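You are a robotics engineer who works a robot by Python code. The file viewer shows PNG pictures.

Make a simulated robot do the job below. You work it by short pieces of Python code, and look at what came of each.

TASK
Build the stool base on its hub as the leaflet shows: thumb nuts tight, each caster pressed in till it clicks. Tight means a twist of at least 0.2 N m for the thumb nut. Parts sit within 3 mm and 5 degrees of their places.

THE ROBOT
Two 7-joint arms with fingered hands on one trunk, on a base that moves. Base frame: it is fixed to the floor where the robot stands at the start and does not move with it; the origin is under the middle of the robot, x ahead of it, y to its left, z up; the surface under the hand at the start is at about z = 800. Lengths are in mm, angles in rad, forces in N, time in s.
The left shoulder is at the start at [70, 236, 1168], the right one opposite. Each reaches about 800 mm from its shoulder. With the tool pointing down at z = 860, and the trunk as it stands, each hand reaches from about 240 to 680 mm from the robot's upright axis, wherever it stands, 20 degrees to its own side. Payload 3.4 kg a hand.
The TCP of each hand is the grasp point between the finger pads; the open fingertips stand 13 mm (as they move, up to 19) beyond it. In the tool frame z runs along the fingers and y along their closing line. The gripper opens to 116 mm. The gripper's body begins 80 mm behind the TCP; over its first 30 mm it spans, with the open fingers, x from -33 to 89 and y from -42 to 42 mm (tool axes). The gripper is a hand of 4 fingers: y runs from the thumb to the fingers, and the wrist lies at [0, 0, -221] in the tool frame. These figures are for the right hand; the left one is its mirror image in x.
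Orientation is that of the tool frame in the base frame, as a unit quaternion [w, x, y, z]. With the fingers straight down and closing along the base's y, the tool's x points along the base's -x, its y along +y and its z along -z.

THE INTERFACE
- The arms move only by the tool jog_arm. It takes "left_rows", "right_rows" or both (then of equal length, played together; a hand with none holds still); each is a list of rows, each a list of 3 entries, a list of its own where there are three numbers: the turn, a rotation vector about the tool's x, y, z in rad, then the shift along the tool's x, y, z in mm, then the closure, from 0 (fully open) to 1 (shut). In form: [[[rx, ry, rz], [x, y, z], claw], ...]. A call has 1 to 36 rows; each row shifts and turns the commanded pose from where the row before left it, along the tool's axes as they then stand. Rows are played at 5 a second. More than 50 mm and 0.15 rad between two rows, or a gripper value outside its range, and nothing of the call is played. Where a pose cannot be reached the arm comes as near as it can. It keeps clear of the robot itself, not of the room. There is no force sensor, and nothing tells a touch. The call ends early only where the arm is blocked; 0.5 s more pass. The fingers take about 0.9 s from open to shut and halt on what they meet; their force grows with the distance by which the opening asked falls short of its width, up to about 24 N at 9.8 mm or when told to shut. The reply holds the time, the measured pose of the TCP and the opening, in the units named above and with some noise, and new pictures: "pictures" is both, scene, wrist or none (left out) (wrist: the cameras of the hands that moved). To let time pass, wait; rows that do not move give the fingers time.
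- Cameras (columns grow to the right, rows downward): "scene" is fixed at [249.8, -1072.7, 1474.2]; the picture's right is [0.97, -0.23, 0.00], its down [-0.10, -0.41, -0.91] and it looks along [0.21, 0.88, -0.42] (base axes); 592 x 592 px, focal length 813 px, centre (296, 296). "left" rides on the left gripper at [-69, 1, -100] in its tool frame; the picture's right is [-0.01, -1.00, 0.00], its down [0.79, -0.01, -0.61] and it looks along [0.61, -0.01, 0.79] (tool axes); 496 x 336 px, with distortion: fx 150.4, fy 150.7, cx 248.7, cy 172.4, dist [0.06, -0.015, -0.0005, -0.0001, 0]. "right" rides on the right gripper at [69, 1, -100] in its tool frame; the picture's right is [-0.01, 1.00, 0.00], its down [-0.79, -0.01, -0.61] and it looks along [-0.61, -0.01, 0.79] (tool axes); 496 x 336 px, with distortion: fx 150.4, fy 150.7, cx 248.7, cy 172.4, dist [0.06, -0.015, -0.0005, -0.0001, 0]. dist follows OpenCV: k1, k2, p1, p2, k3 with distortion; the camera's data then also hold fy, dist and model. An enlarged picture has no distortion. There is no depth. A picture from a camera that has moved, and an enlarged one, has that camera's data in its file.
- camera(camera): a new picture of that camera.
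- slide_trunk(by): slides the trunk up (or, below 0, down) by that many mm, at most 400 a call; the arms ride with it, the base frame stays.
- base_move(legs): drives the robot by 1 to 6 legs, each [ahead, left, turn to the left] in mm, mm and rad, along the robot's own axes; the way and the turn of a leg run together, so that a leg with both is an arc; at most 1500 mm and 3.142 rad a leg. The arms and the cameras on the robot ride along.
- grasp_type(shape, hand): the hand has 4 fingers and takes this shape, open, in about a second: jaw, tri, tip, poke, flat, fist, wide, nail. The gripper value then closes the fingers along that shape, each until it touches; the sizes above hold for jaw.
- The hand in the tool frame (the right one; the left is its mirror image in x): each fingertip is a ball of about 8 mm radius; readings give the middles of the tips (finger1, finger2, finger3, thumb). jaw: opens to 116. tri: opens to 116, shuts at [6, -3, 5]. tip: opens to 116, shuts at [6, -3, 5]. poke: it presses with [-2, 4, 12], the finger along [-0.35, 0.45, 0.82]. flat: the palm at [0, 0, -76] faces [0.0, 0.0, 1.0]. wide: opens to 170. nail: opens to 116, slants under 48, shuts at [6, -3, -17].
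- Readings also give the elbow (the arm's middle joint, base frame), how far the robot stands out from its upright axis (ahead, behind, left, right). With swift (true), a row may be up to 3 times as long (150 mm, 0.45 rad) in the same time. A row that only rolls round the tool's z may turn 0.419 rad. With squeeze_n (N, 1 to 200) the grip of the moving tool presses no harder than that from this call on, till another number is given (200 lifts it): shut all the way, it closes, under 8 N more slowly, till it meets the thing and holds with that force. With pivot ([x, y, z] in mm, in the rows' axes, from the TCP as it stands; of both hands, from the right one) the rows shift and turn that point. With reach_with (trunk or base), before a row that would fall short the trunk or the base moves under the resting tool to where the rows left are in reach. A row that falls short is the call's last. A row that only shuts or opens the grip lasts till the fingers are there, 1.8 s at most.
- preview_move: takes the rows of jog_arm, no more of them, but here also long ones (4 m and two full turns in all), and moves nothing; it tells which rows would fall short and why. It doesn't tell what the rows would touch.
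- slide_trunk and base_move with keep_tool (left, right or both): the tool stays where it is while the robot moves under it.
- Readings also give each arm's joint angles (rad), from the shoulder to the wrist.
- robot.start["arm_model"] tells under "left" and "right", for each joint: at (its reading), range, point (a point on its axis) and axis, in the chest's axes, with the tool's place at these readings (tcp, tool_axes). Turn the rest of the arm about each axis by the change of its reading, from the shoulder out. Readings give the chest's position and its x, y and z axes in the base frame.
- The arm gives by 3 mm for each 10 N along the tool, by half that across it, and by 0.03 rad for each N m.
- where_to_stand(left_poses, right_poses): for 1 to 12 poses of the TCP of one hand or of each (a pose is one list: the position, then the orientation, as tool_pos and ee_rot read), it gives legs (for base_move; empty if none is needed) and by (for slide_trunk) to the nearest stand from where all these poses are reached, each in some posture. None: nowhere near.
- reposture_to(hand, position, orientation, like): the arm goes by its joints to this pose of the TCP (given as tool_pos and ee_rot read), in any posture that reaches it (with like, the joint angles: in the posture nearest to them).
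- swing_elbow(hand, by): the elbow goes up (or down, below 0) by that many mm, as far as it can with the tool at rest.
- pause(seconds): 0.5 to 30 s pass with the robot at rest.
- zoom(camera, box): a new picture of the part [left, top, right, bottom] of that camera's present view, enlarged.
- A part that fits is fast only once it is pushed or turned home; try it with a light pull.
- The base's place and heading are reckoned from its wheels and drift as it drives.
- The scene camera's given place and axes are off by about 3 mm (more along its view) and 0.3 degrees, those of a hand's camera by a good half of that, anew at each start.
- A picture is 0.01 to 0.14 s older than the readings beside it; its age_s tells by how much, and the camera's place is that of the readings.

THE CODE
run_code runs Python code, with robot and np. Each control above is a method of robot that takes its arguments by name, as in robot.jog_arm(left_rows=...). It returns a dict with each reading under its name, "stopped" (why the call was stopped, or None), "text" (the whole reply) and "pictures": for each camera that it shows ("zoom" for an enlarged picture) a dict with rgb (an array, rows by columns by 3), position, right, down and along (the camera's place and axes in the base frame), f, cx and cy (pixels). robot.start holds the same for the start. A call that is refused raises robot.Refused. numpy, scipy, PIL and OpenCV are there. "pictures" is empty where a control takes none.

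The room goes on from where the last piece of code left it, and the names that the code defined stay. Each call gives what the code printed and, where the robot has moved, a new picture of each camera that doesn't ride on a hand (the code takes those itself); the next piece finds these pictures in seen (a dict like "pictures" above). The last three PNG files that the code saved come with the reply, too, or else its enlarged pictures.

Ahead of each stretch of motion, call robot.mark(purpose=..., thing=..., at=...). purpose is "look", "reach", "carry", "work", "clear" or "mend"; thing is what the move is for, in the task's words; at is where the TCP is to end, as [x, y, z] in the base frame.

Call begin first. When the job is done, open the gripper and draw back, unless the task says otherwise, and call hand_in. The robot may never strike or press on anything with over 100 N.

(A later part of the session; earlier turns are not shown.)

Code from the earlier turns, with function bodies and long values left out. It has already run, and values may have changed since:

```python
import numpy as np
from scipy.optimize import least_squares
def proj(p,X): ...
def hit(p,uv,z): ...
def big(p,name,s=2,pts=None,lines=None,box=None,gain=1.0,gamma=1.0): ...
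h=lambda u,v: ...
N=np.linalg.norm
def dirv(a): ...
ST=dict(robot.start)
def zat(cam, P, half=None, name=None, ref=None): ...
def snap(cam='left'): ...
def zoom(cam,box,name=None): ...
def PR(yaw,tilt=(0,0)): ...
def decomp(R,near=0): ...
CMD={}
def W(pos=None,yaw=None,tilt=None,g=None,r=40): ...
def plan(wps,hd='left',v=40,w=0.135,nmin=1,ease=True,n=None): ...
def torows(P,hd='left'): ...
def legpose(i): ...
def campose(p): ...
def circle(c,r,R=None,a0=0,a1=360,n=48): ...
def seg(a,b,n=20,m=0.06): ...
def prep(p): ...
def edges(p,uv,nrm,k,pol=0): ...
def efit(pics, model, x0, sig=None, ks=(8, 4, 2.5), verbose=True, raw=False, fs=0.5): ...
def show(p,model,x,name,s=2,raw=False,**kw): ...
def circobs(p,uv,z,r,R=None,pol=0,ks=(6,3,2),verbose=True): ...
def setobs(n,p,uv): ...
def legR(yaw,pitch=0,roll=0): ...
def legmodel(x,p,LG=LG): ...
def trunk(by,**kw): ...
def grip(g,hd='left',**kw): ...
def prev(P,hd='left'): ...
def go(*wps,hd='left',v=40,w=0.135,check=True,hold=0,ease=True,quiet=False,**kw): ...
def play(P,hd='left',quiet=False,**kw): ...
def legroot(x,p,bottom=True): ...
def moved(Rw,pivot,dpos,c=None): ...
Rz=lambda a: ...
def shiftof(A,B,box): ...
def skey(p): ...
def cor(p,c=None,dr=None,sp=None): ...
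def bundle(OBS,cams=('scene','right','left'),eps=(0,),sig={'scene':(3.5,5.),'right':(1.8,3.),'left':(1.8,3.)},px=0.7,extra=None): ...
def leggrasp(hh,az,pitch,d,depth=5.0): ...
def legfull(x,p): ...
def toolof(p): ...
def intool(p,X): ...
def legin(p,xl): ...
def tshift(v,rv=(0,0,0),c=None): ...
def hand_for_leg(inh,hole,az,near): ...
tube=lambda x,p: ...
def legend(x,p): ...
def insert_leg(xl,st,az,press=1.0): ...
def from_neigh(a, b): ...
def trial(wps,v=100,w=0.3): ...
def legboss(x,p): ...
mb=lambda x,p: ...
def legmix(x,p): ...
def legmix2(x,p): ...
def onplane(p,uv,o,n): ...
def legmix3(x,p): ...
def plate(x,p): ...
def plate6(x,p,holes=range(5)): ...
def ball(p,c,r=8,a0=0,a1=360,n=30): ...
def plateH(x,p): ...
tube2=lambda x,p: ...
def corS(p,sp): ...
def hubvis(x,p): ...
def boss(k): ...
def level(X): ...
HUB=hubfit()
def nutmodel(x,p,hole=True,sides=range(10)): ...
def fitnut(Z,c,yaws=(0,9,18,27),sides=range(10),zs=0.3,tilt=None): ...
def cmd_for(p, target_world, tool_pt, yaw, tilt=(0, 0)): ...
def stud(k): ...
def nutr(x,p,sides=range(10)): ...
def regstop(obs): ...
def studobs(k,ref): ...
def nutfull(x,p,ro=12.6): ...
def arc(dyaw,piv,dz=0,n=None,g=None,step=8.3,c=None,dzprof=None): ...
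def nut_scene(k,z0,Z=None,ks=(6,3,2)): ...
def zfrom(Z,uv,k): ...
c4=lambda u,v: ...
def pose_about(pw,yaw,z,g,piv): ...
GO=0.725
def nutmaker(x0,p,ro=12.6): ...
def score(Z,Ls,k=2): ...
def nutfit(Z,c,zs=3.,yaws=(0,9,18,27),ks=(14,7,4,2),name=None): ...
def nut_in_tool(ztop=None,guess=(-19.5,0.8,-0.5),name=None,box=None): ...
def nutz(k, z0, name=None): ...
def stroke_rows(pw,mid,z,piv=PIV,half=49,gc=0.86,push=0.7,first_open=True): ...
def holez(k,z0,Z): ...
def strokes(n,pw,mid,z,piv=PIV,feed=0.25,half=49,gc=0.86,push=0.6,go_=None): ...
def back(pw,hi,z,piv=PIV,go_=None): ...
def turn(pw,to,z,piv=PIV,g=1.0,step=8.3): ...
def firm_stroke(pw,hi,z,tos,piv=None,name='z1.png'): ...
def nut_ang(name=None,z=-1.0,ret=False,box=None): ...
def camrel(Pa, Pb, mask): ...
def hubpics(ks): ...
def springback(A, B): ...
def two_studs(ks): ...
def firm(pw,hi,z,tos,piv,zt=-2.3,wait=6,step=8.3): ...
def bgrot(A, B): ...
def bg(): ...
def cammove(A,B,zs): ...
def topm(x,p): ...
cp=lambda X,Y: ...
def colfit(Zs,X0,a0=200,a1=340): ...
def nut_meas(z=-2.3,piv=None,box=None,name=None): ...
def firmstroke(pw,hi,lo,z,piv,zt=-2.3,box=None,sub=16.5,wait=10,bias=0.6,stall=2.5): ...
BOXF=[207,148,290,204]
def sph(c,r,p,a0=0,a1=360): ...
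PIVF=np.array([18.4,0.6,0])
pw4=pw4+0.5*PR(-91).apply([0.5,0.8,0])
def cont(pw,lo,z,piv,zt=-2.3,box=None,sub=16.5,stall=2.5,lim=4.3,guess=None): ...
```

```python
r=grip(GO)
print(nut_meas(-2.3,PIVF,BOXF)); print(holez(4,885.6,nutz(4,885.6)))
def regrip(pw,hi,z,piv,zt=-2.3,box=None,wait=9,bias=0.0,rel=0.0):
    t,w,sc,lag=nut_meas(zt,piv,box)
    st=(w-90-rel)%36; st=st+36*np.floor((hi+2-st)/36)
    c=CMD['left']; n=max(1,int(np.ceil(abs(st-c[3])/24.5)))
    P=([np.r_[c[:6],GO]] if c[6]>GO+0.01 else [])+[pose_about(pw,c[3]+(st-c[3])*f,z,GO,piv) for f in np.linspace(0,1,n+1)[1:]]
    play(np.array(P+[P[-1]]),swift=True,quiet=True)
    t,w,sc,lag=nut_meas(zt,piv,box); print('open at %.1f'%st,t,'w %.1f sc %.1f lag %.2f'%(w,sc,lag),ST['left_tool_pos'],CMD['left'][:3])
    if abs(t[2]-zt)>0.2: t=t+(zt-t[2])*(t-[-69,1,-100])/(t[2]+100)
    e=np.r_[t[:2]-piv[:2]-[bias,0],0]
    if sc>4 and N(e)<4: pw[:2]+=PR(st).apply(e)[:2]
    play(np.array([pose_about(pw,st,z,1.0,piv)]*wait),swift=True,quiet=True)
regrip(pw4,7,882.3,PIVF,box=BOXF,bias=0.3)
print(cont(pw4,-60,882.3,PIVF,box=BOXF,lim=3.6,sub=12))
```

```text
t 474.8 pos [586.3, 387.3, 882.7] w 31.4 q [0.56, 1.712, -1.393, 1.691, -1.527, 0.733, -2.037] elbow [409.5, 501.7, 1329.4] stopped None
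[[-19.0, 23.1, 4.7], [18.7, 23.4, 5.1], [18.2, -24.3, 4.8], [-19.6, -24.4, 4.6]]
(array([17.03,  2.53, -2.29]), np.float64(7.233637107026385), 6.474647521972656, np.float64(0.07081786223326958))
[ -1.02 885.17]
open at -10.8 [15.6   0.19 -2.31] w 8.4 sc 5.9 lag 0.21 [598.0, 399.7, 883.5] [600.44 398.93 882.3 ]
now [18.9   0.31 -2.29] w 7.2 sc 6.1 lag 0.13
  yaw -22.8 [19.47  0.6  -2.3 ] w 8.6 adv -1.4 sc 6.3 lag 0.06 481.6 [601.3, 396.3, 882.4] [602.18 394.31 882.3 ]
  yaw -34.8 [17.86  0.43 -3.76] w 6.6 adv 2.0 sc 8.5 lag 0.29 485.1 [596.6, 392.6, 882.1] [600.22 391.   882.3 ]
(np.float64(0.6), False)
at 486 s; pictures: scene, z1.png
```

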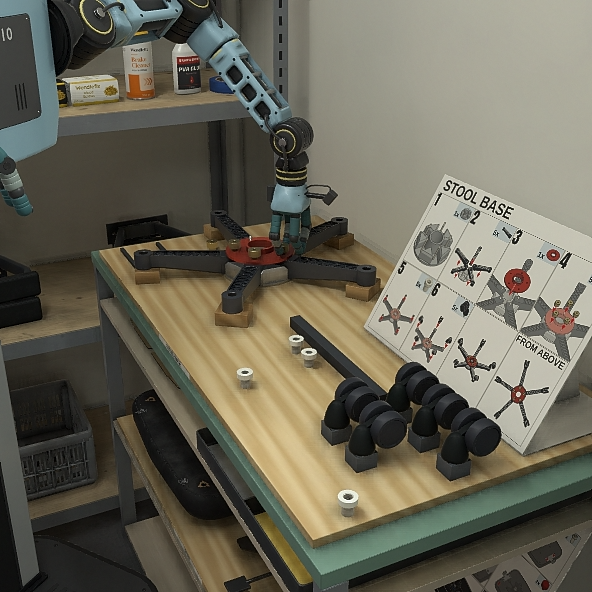

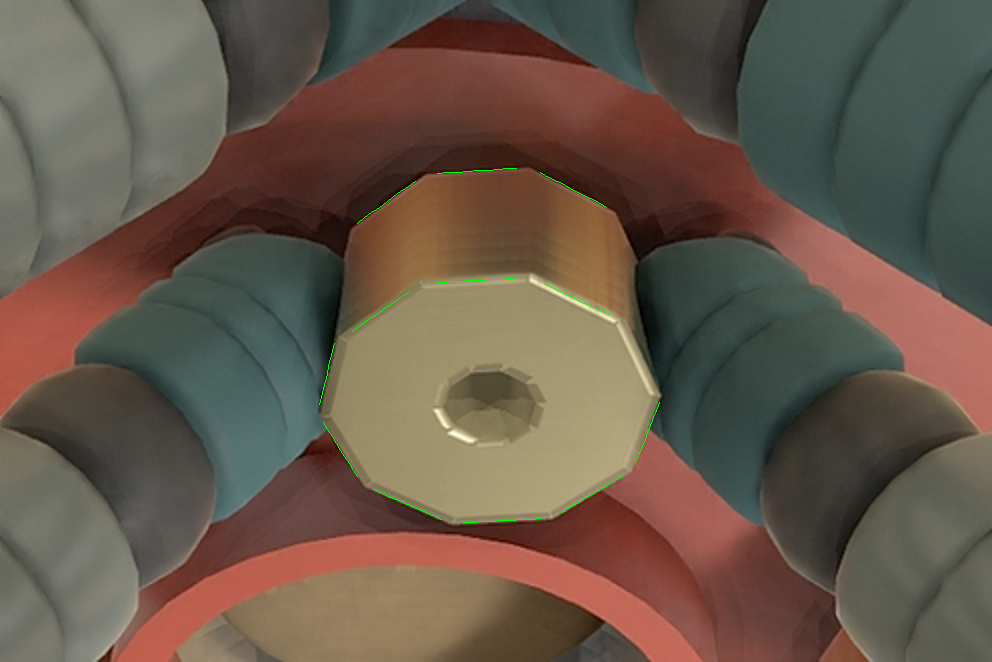

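```python
print(cont(pw4,-60,882.3,PIVF,box=BOXF,lim=3.6,sub=12,stall=-5))
```

```text
now [19.36  0.45 -2.32] w 6.3 sc 6.7 lag 0.30
  yaw -46.8 [19.32  0.47 -2.3 ] w 0.2 adv 6.0 sc 6.6 lag 0.49 491.4 [594.8, 390.1, 881.8] [597.61 388.16 882.3 ]
  yaw -58.8 [16.08  0.48 -2.32] w 32.1 adv 4.1 sc 6.8 lag -0.04 494.9 [591.0, 389.6, 881.6] [594.47 385.94 882.3 ]
(np.float64(10.2), True)
at 496 s; pictures: scene, z1.png
```

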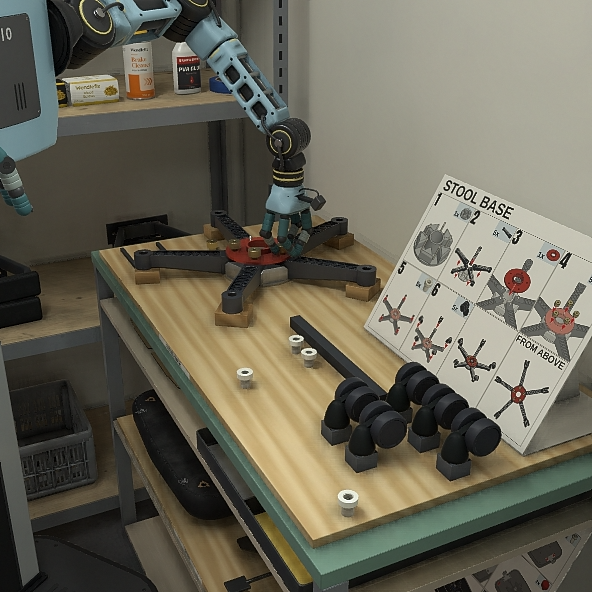

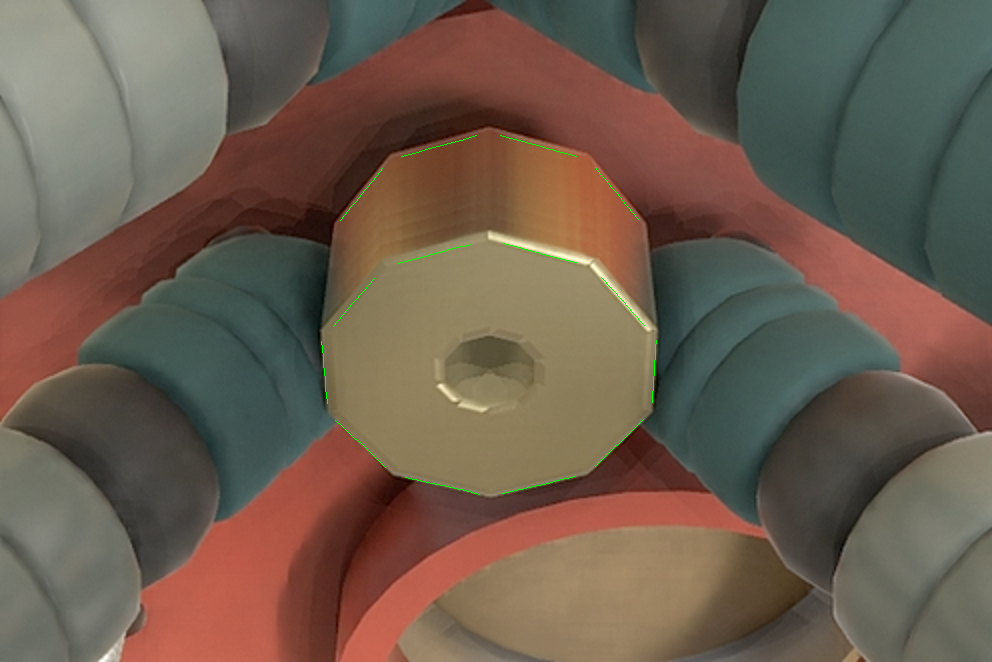

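```python
robot.mark(purpose='clear',thing='thumb nut',at=[float(CMD['left'][0]),float(CMD['left'][1]),922.0])
r=grip(GO)
print(nut_meas(-2.3,PIVF,BOXF))
n5=np.array([466.6,585.5,834.6]); n4=np.array([313.8,521.4,834.6])
Z5=zat('scene',n5[None]); u,v=proj(cor(Z5),n5)[0].astype(int)
def decatop(x,p,full=True):
    R=legR(x[3]); Ls=[]
    for i in range(10):
        A,B=12.6*dirv(36*i-18),12.6*dirv(36*i+18); Ls.append(R.apply(seg(A-[0,0,.4],B-[0,0,.4],7,.15))+x[:3])
    return Ls
best=None
for y in (0,6,12,18,24,30):
    x=efit([Z5],decatop,np.r_[n5,y],sig=[1,1,.3,10],ks=(3,2,1.5),verbose=False); sc=score(Z5,decatop(x,Z5)); print(x,sc)
    if best is None or sc>best[0]: best=(sc,x)
big(cor(Z5),'z1.png',8,box=(u-60,v-40,u+60,v+70),gamma=0.7,lines=decatop(best[1],Z5))
S=snap('scene'); Z=zoom('scene',[95,200,235,340]); big(cor(Z),'z2.png',2,pts=[n4,n5],gamma=0.7)
```

```text
t 498.1 pos [591.7, 387.5, 883.7] w 31.5 q [0.51, 1.702, -1.337, 1.665, -1.503, 0.745, -1.904] elbow [413.9, 497.4, 1328.3] stopped None
[[-18.7, 23.9, 3.7], [18.9, 23.7, 5.3], [19.0, -24.6, 5.1], [-19.5, -24.5, 4.6]]
(array([18.57,  0.53, -2.3 ]), np.float64(32.015666655736524), 6.27166223526001, np.float64(-0.057040278800769784))
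[466.68 586.93 834.66 -15.76] 7.963951110839844
[466.68 586.88 834.72  19.77] 7.902759552001953
[466.7  587.08 834.62  19.9 ] 7.894479751586914
[466.7  587.02 834.64  23.16] 7.806224822998047
[466.71 587.04 834.63  20.3 ] 7.912359714508057
[466.7  587.02 834.64  23.39] 7.914909839630127
at 498 s; pictures: scene, z1.png, z2.png
```

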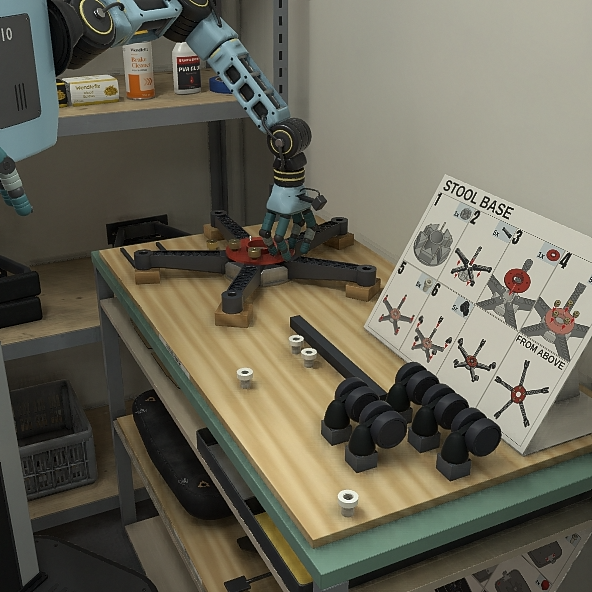

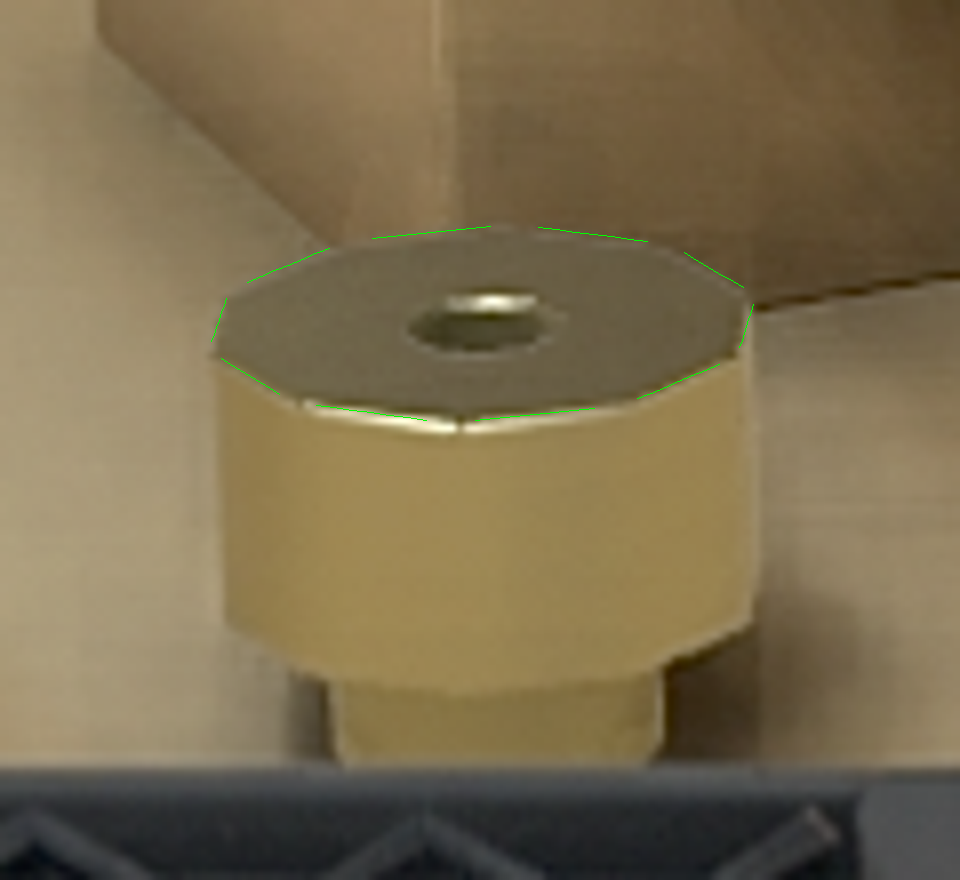

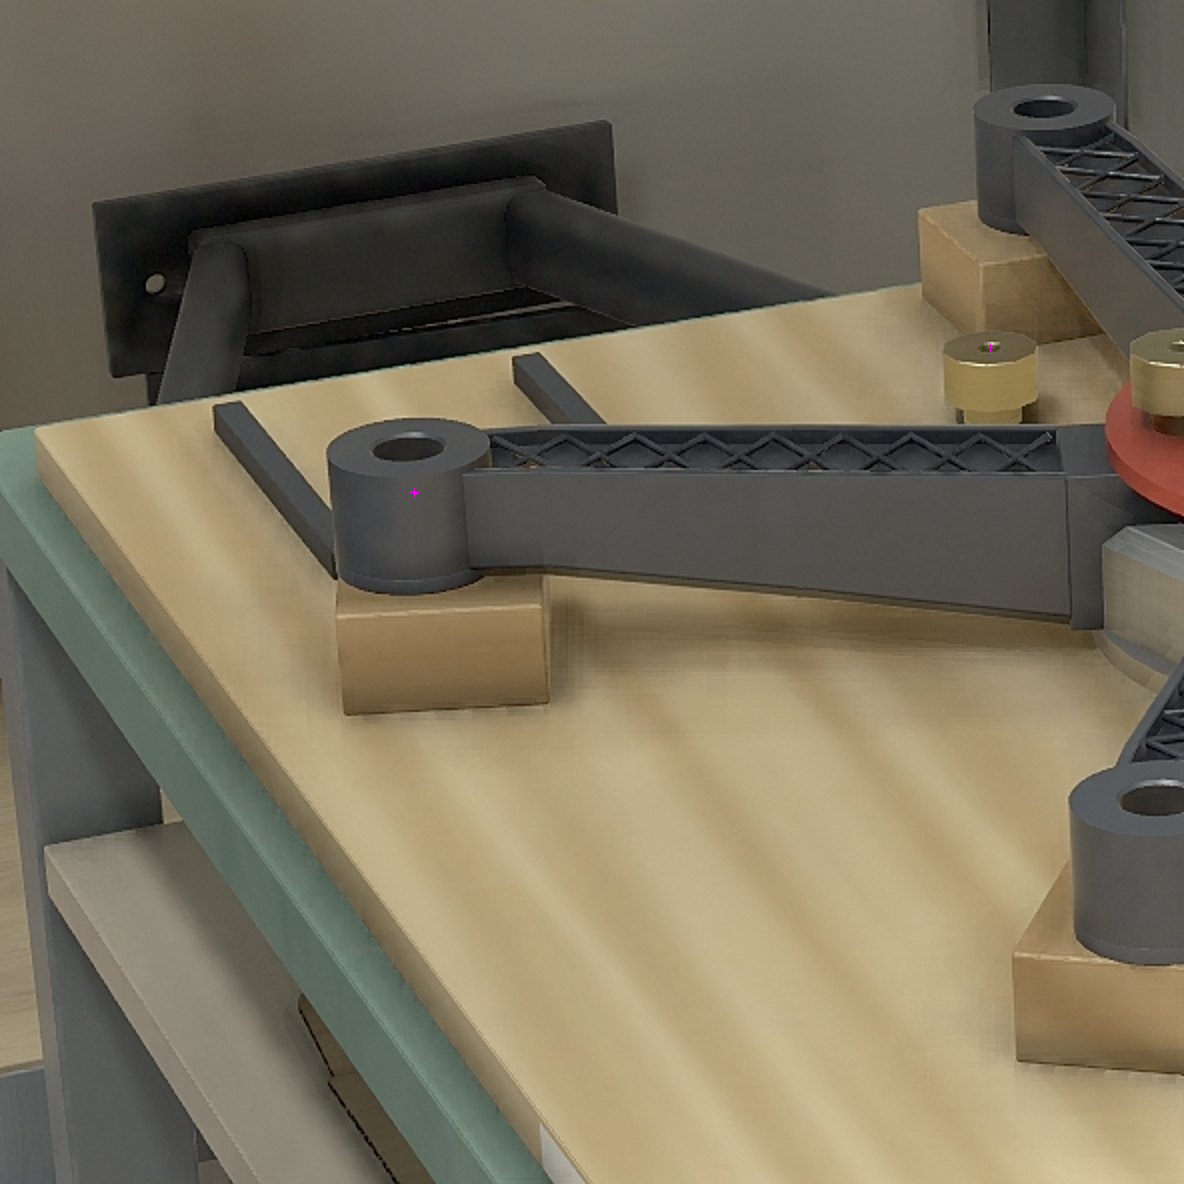

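```python
def prevs(P,hd='left'):
    r=robot.preview_move(**{hd+'_rows':torows(P,hd)}); return r['text'].split('\n')[0]
hov=pose_about(n5+[2,3,0],183.5,886,GO,PIVF); c=CMD['left']
robot.mark(purpose='reach',thing='thumb nut',at=[float(hov[0]),float(hov[1]),834.0])
P=plan([W([c[0],c[1],912],r=8),W([c[0]-12,c[1]+12,935],yaw=c[3]+12,r=15),W([hov[0],hov[1],925],yaw=183.5,r=15),W(hov[:3])],v=30,w=0.28)
P=np.r_[P,P[-1:]]; print(len(P),P[:5].round(0),prevs(P))
```

```text
20 [[594. 386. 897. -59.   0.   0.   1.]
 [588. 392. 924. -53.   0.   0.   1.]
 [577. 406. 934. -37.   0.   0.   1.]
 [568. 419. 934. -21.   0.   0.   1.]
 [559. 432. 933.  -6.   0.   0.   1.]] every row is in reach
at 498 s; pictures: scene
```

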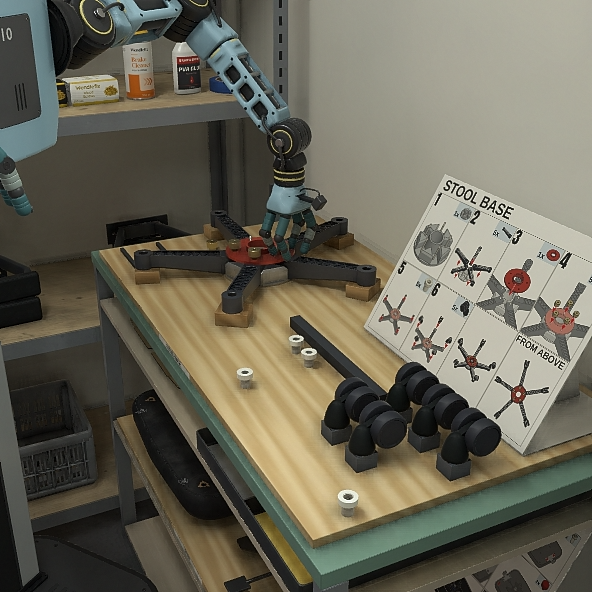

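```python
play(P,swift=True)
L=snap('left'); big(L,'l.png',2)
Zn=zat('left',n5[None],ref=L); x,sc=nutfit(Zn,n5,zs=0.003,name='z1.png'); print(x,sc,intool(Zn,x[:3]),decomp(toolof(Zn)[1],180))
Zs=zoom('scene',[208,205,308,305]); big(cor(Zs),'z2.png',2,pts=[stud(k) for k in range(5)]+[stud(k)+[0,0,9.1] for k in (2,3,4)],gamma=0.7)
```

```text
t 502.5 pos [448.3, 590.3, 884.9] w 31.4 q [0.494, 2.009, -1.977, 1.712, -0.45, 0.274, 1.07] elbow [363.5, 523.2, 1391.5] stopped None
[466.96 585.08 834.6   21.96] 6.392927646636963 [20.31  4.43 52.34] (np.float64(183.38409375926204), array([-0.21,  0.04]))
at 502 s; pictures: scene, l.png, z1.png, z2.png
```

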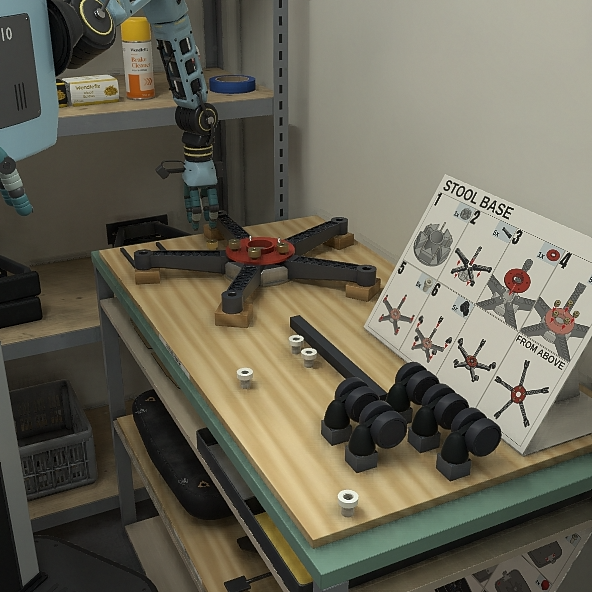

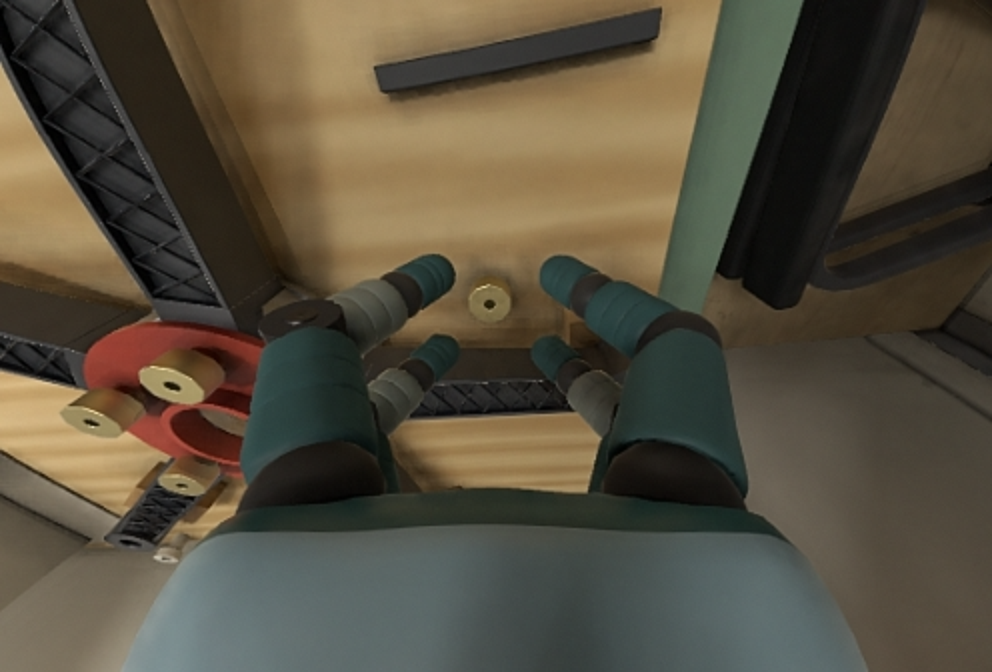

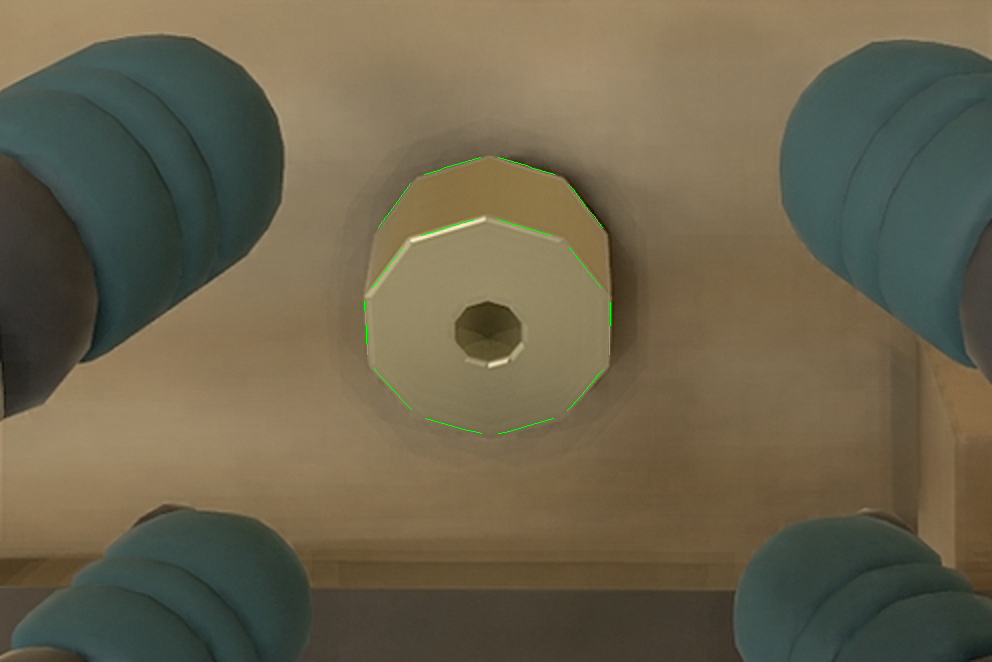

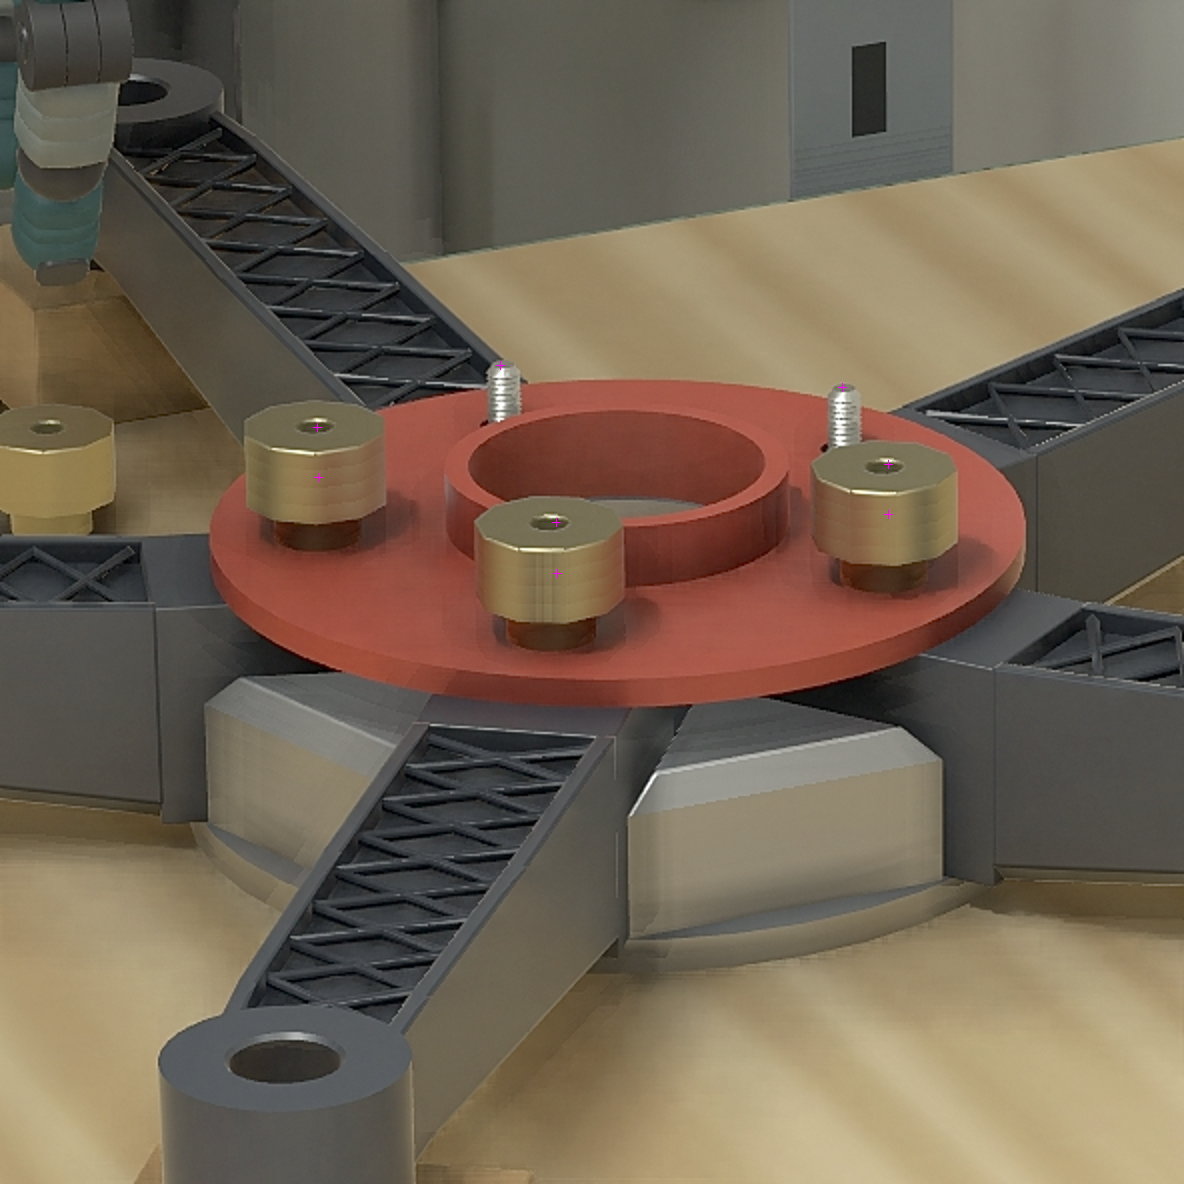

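```python
def hubscene(Zs,nuts=(),skip=(),upd_=True):
    obs=[]
    for k in range(5):
        if k in skip: continue
        s_=stud(k)
        if k in nuts:
            m=lambda x,p:[circle((s_[0]+x[0]*0.98,s_[1]-x[0]*0.19,x[1]),3.25,n=24)]
            x=efit([Zs],m,[0,885.6],sig=[3,3],ks=(5,3,2,1.5),verbose=False); P=np.r_[s_[0]+x[0]*.98,s_[1]-x[0]*.19,x[1]]; z=885.6
        else:
            m=lambda x,p:[seg(s_+[(x[0]+s*3)*.98,-(x[0]+s*3)*.19,-3],s_+[(x[0]+s*3)*.98,-(x[0]+s*3)*.19,-8],10) for s in (-1,1)]
            x=efit([Zs],m,[0],sig=[3],ks=(4,2,1.5),verbose=False); P=s_+[x[0]*.98,-x[0]*.19,0]; z=None
        obs.append((k,P,z)); print(k,x.round(2))
    def res(x):
        r=[]
        for k,P,z in obs:
            q=np.r_[x[:2],z or 876.5]+52*dirv(x[2]+72*k); d=proj(cor(Zs),q)[0]-proj(cor(Zs),P)[0]
            r.append(d[0]/0.5); 
            if z: r.append(d[1]/0.7)
        return np.r_[r,(x[:2]-HUB[:2])/1.0]
    s=least_squares(res,[HUB[0],HUB[1],HUB[3]]); print('hub',s.x,np.abs(s.fun).max())
    if upd_: HUB[0],HUB[1],HUB[3]=s.x
hubscene(Zs,nuts=(2,3,4))
t=intool(Zn,x[:3]); pos,yaw,tl=tshift(t-PIVF-[0,0,0.3]); print(pos)
c=CMD['left']
go(W([pos[0],pos[1],860],r=10),W(pos,yaw=184),v=22,hold=1)
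print(nut_meas(0,PIVF,BOXF,'z1.png')); print(nut_in_tool(guess=PIVF,box=BOXF))
```

```text
0 [0.2]
1 [0.36]
2 [ -0.68 885.87]
3 [ -1.44 885.54]
4 [ -1.05 885.18]
hub [543.09 436.76  28.9 ] 0.5807054121059991
[452.33 584.27 833.96]
t 503.8 pos [450.3, 584.7, 833.7] w 31.4 q [0.635, 1.834, -2.145, 1.573, -0.342, 0.227, 1.004] elbow [381.8, 524.5, 1346.4] stopped None
(array([17.46,  0.42, -0.  ]), np.float64(21.964282656367526), 8.958333015441895, np.float64(-0.2535623411539518))
(array([17.06,  0.41, -0.46]), np.float64(21.8), np.float64(0.0), 8.8, np.float64(183.75))
at 504 s; pictures: scene, z1.png
```

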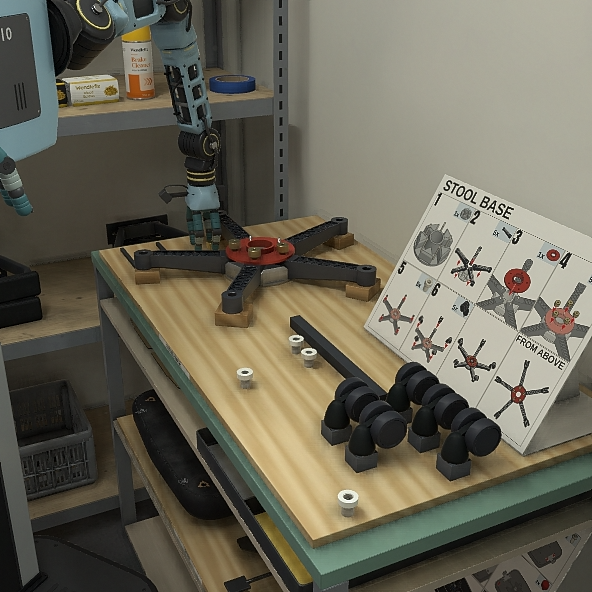

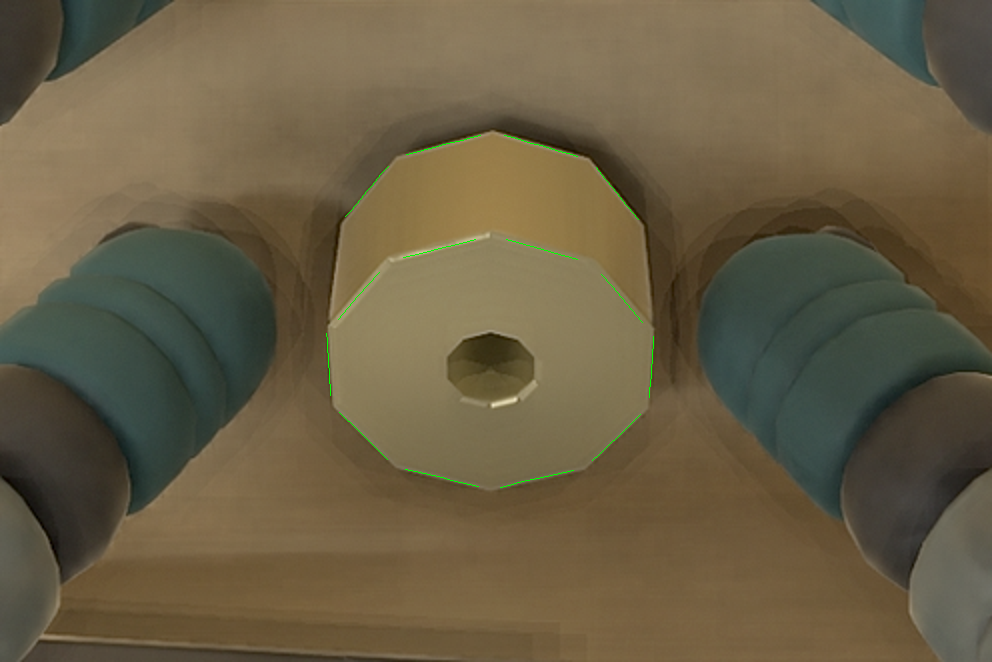

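```python
pos,yaw,tl=tshift([-0.8,0,0]); play(np.array([np.r_[pos,yaw,tl,GO]]),quiet=True)
grip(0.87)
s1_=stud(1); tgt=pose_about(s1_+[2.3,1.0,0],147,899.5,0.87,np.array([19.0,0.5,0])); print(s1_,tgt)
robot.mark(purpose='carry',thing='thumb nut',at=[float(tgt[0]),float(tgt[1]),886.0])
c=CMD['left']
go(W([c[0],c[1],912],r=28),W([tgt[0],tgt[1],912],yaw=147,r=10),W(tgt[:3]),v=32,hold=1)
L=snap('left'); big(L,'l.png',2)
print(nut_meas(-0.5,PIVF,BOXF,'z1.png')); print(nut_in_tool(guess=PIVF,box=BOXF))
Zs=zoom('scene',[200,185,300,285]); uu,vv=proj(cor(Zs),stud(1)+[0,0,10])[0].astype(int); X=stud(1)+[0,0,24.5]
big(cor(Zs),'z2.png',6,box=(uu-70,vv-70,uu+70,vv+70),gamma=0.7,lines=[circle(X-[0,0,20],7.3,a0=170,a1=350),circle(X,3.3),circle(stud(1),2)])
```

```text
t 506.0 pos [449.5, 586.4, 832.4] w 19.1 q [0.637, 1.834, -2.149, 1.574, -0.34, 0.223, 1.0] elbow [381.8, 524.5, 1346.4] stopped None
[[-19.3, 6.7, -0.1], [18.3, 19.1, 3.2], [18.8, -18.4, 4.3], [-19.0, -11.3, 2.1]]
[533.25 487.82 876.5 ] [519.89 499.58 899.5  147.     0.     0.     0.87]
t 508.7 pos [517.3, 501.6, 899.0] w 18.4 q [0.099, 1.99, -1.405, 1.798, -0.911, 0.316, 1.124] elbow [400.7, 493.7, 1405.0] stopped None
(array([17.3 ,  0.57, -1.91]), np.float64(24.40686116779797), 7.798865795135498, np.float64(0.06586592898435129))
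(array([17.29,  0.57, -1.93]), np.float64(24.2), np.float64(3.1), 7.9, np.float64(147.07))
at 509 s; pictures: scene, l.png, z1.png, z2.png
```

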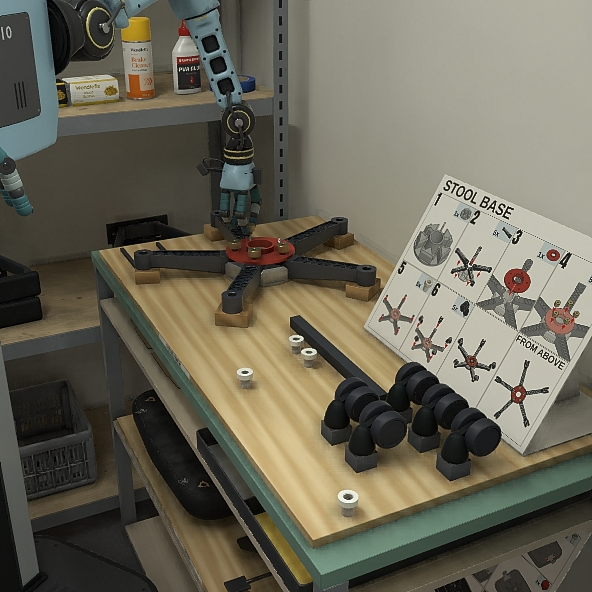

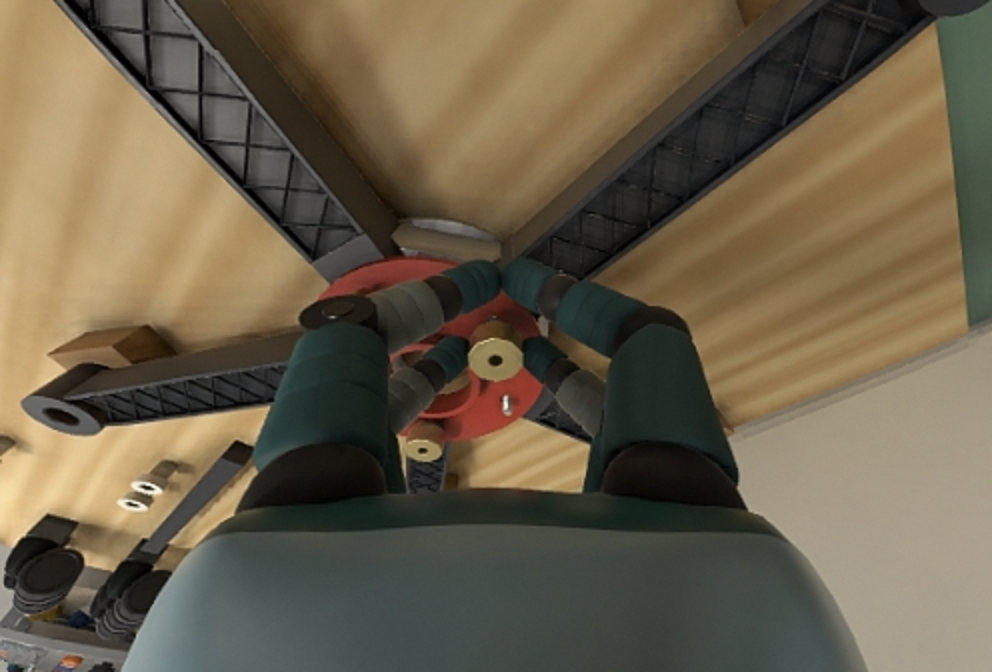

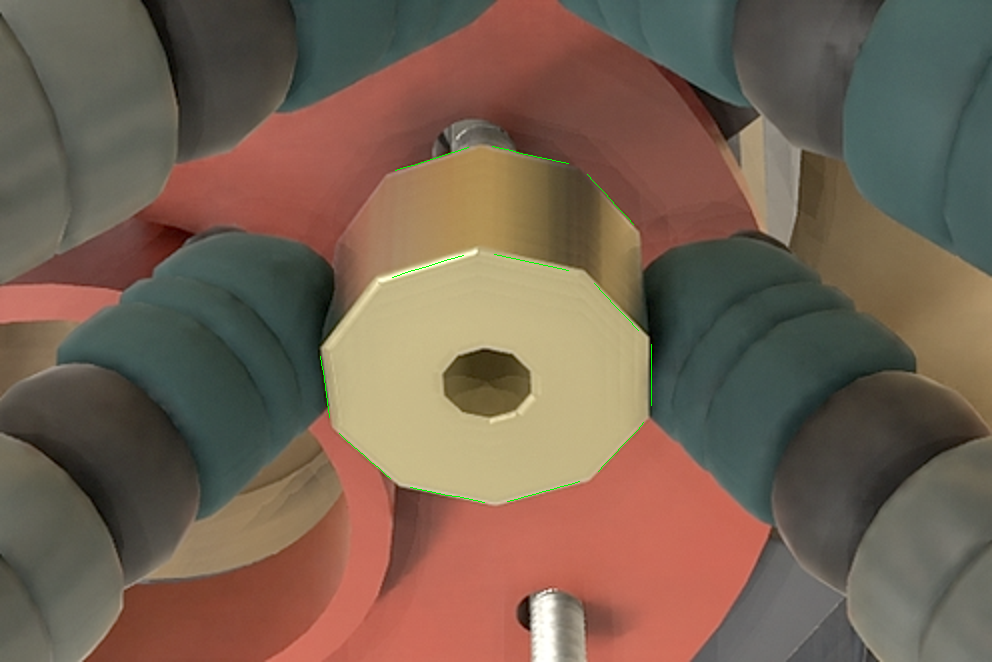

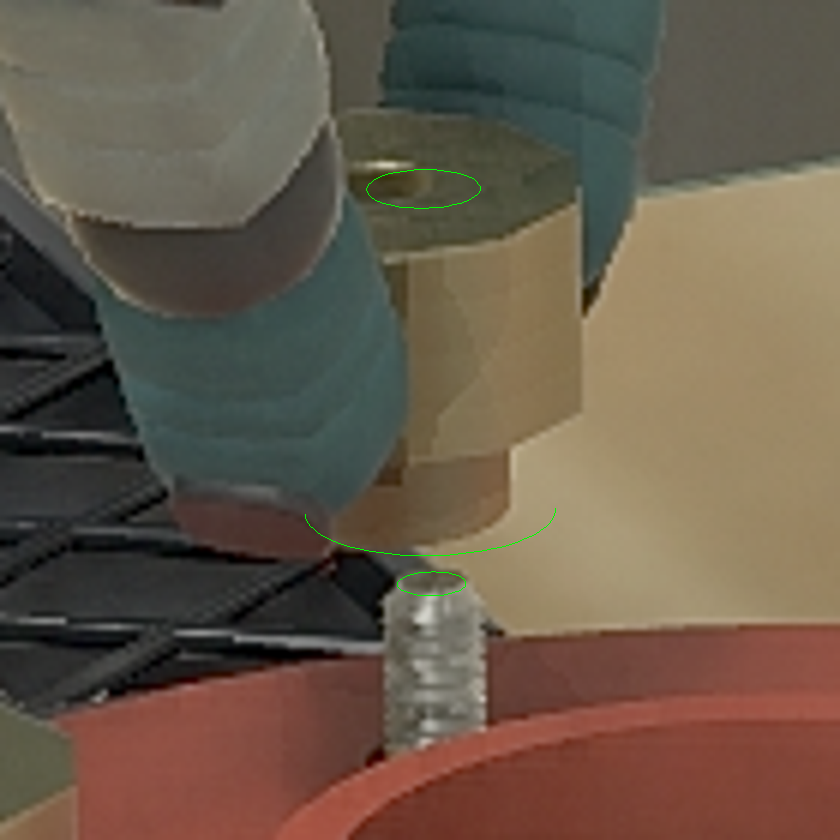

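```python
ZN=zoom('left',BOXF); a,R=toolof(ZN)
st_=[hit(cor(ZN),h(449,140),867.5),hit(cor(ZN),h(513,140),867.5)]; ts=intool(ZN,np.mean(st_,0)); print('stud',ts,N(st_[0]-st_[1]))
def solve2(dy_tool,d_scene,yaw,sr=(0.985,-0.175)):
    ty=PR(yaw).apply([0,1,0])[:2]; return np.linalg.solve(np.array([ty,sr]),[dy_tool,d_scene])
e=solve2(0.57-ts[1],-2.85,147); print('nut minus stud',e)
c=CMD['left'].copy(); p1=c[:3]+[-e[0],-e[1],-2.5]
play(np.array([np.r_[p1,c[3:]]]*2))
ZN=zoom('left',BOXF); big(ZN,'z1.png',2,gamma=0.7)
Zs=zoom('scene',[200,185,300,285]); X=stud(1)+[0.15,0,22]
big(cor(Zs),'z2.png',6,box=(uu-70,vv-70,uu+70,vv+70),gamma=0.7,lines=[circle(X-[0,0,20],7.3,a0=170,a1=350),circle(X,3.3)])
```

```text
stud [18.04  1.41 32.42] 5.67312149931992
nut minus stud [-2.43  2.58]
t 509.7 pos [519.4, 498.9, 894.7] w 18.6 q [0.084, 1.977, -1.386, 1.789, -0.922, 0.318, 1.141] elbow [403.6, 491.1, 1402.4] stopped None
at 510 s; pictures: scene, z1.png, z2.png
```

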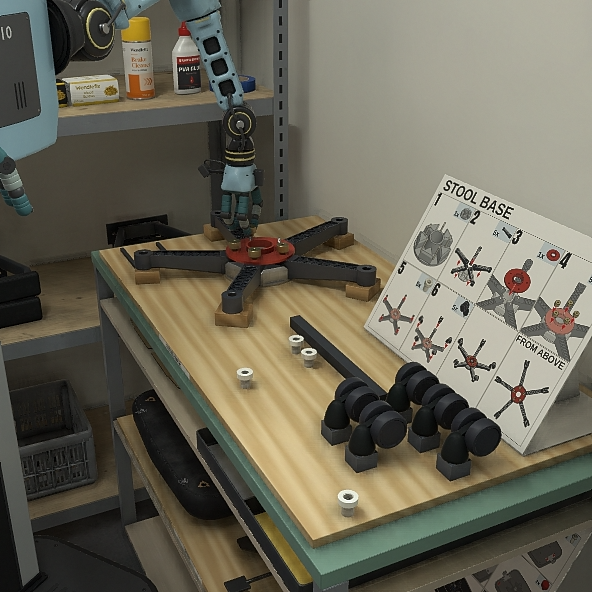

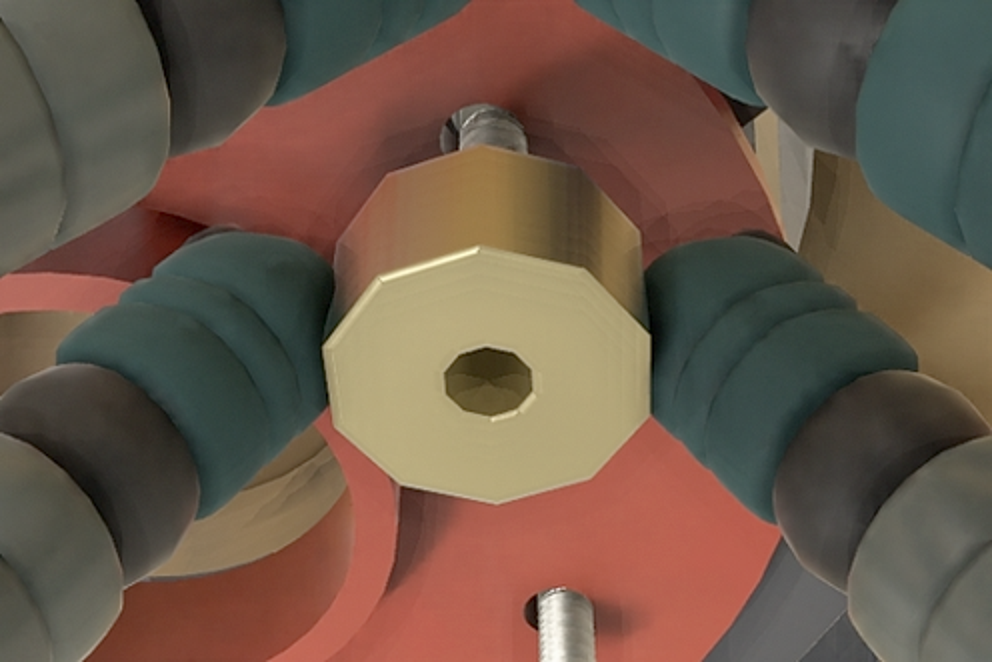

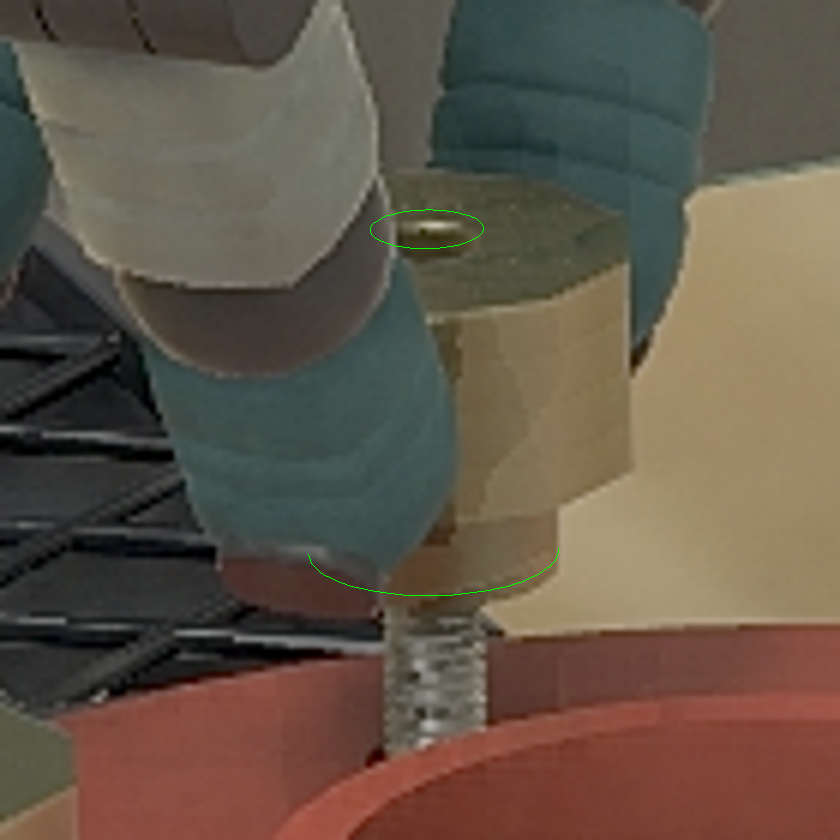

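```python
c=CMD['left'].copy(); p1=c[:3]+[0.1,0.1,-1.5]
play(np.array([np.r_[p1,c[3:]],np.r_[p1-[0,0,3],c[3:]],np.r_[p1-[0,0,6.6],c[3:]],np.r_[p1-[0,0,6.6],c[3:]]]))
print(nut_meas(-1,np.array([17.8,0.5,0]),BOXF,'z1.png'))
Zs=zoom('scene',[200,185,300,285]); X=stud(1)+[0.15,0,13.1]
big(cor(Zs),'z2.png',6,box=(uu-70,vv-70,uu+70,vv+70),gamma=0.7,lines=[circle(X-[0,0,20],7.3,a0=170,a1=350),circle(X,3.3)]); print(CMD['left'])
```

```text
t 511.3 pos [519.9, 499.0, 888.5] w 18.0 q [0.072, 1.95, -1.379, 1.766, -0.93, 0.311, 1.148] elbow [406.8, 491.6, 1395.1] stopped None
(array([17.31,  0.63, -1.  ]), np.float64(24.53390208133161), 8.229166984558105, np.float64(0.04258561164954244))
[522.42 497.1  888.9  147.     0.     0.     0.87]
at 511 s; pictures: scene, z1.png, z2.png
```

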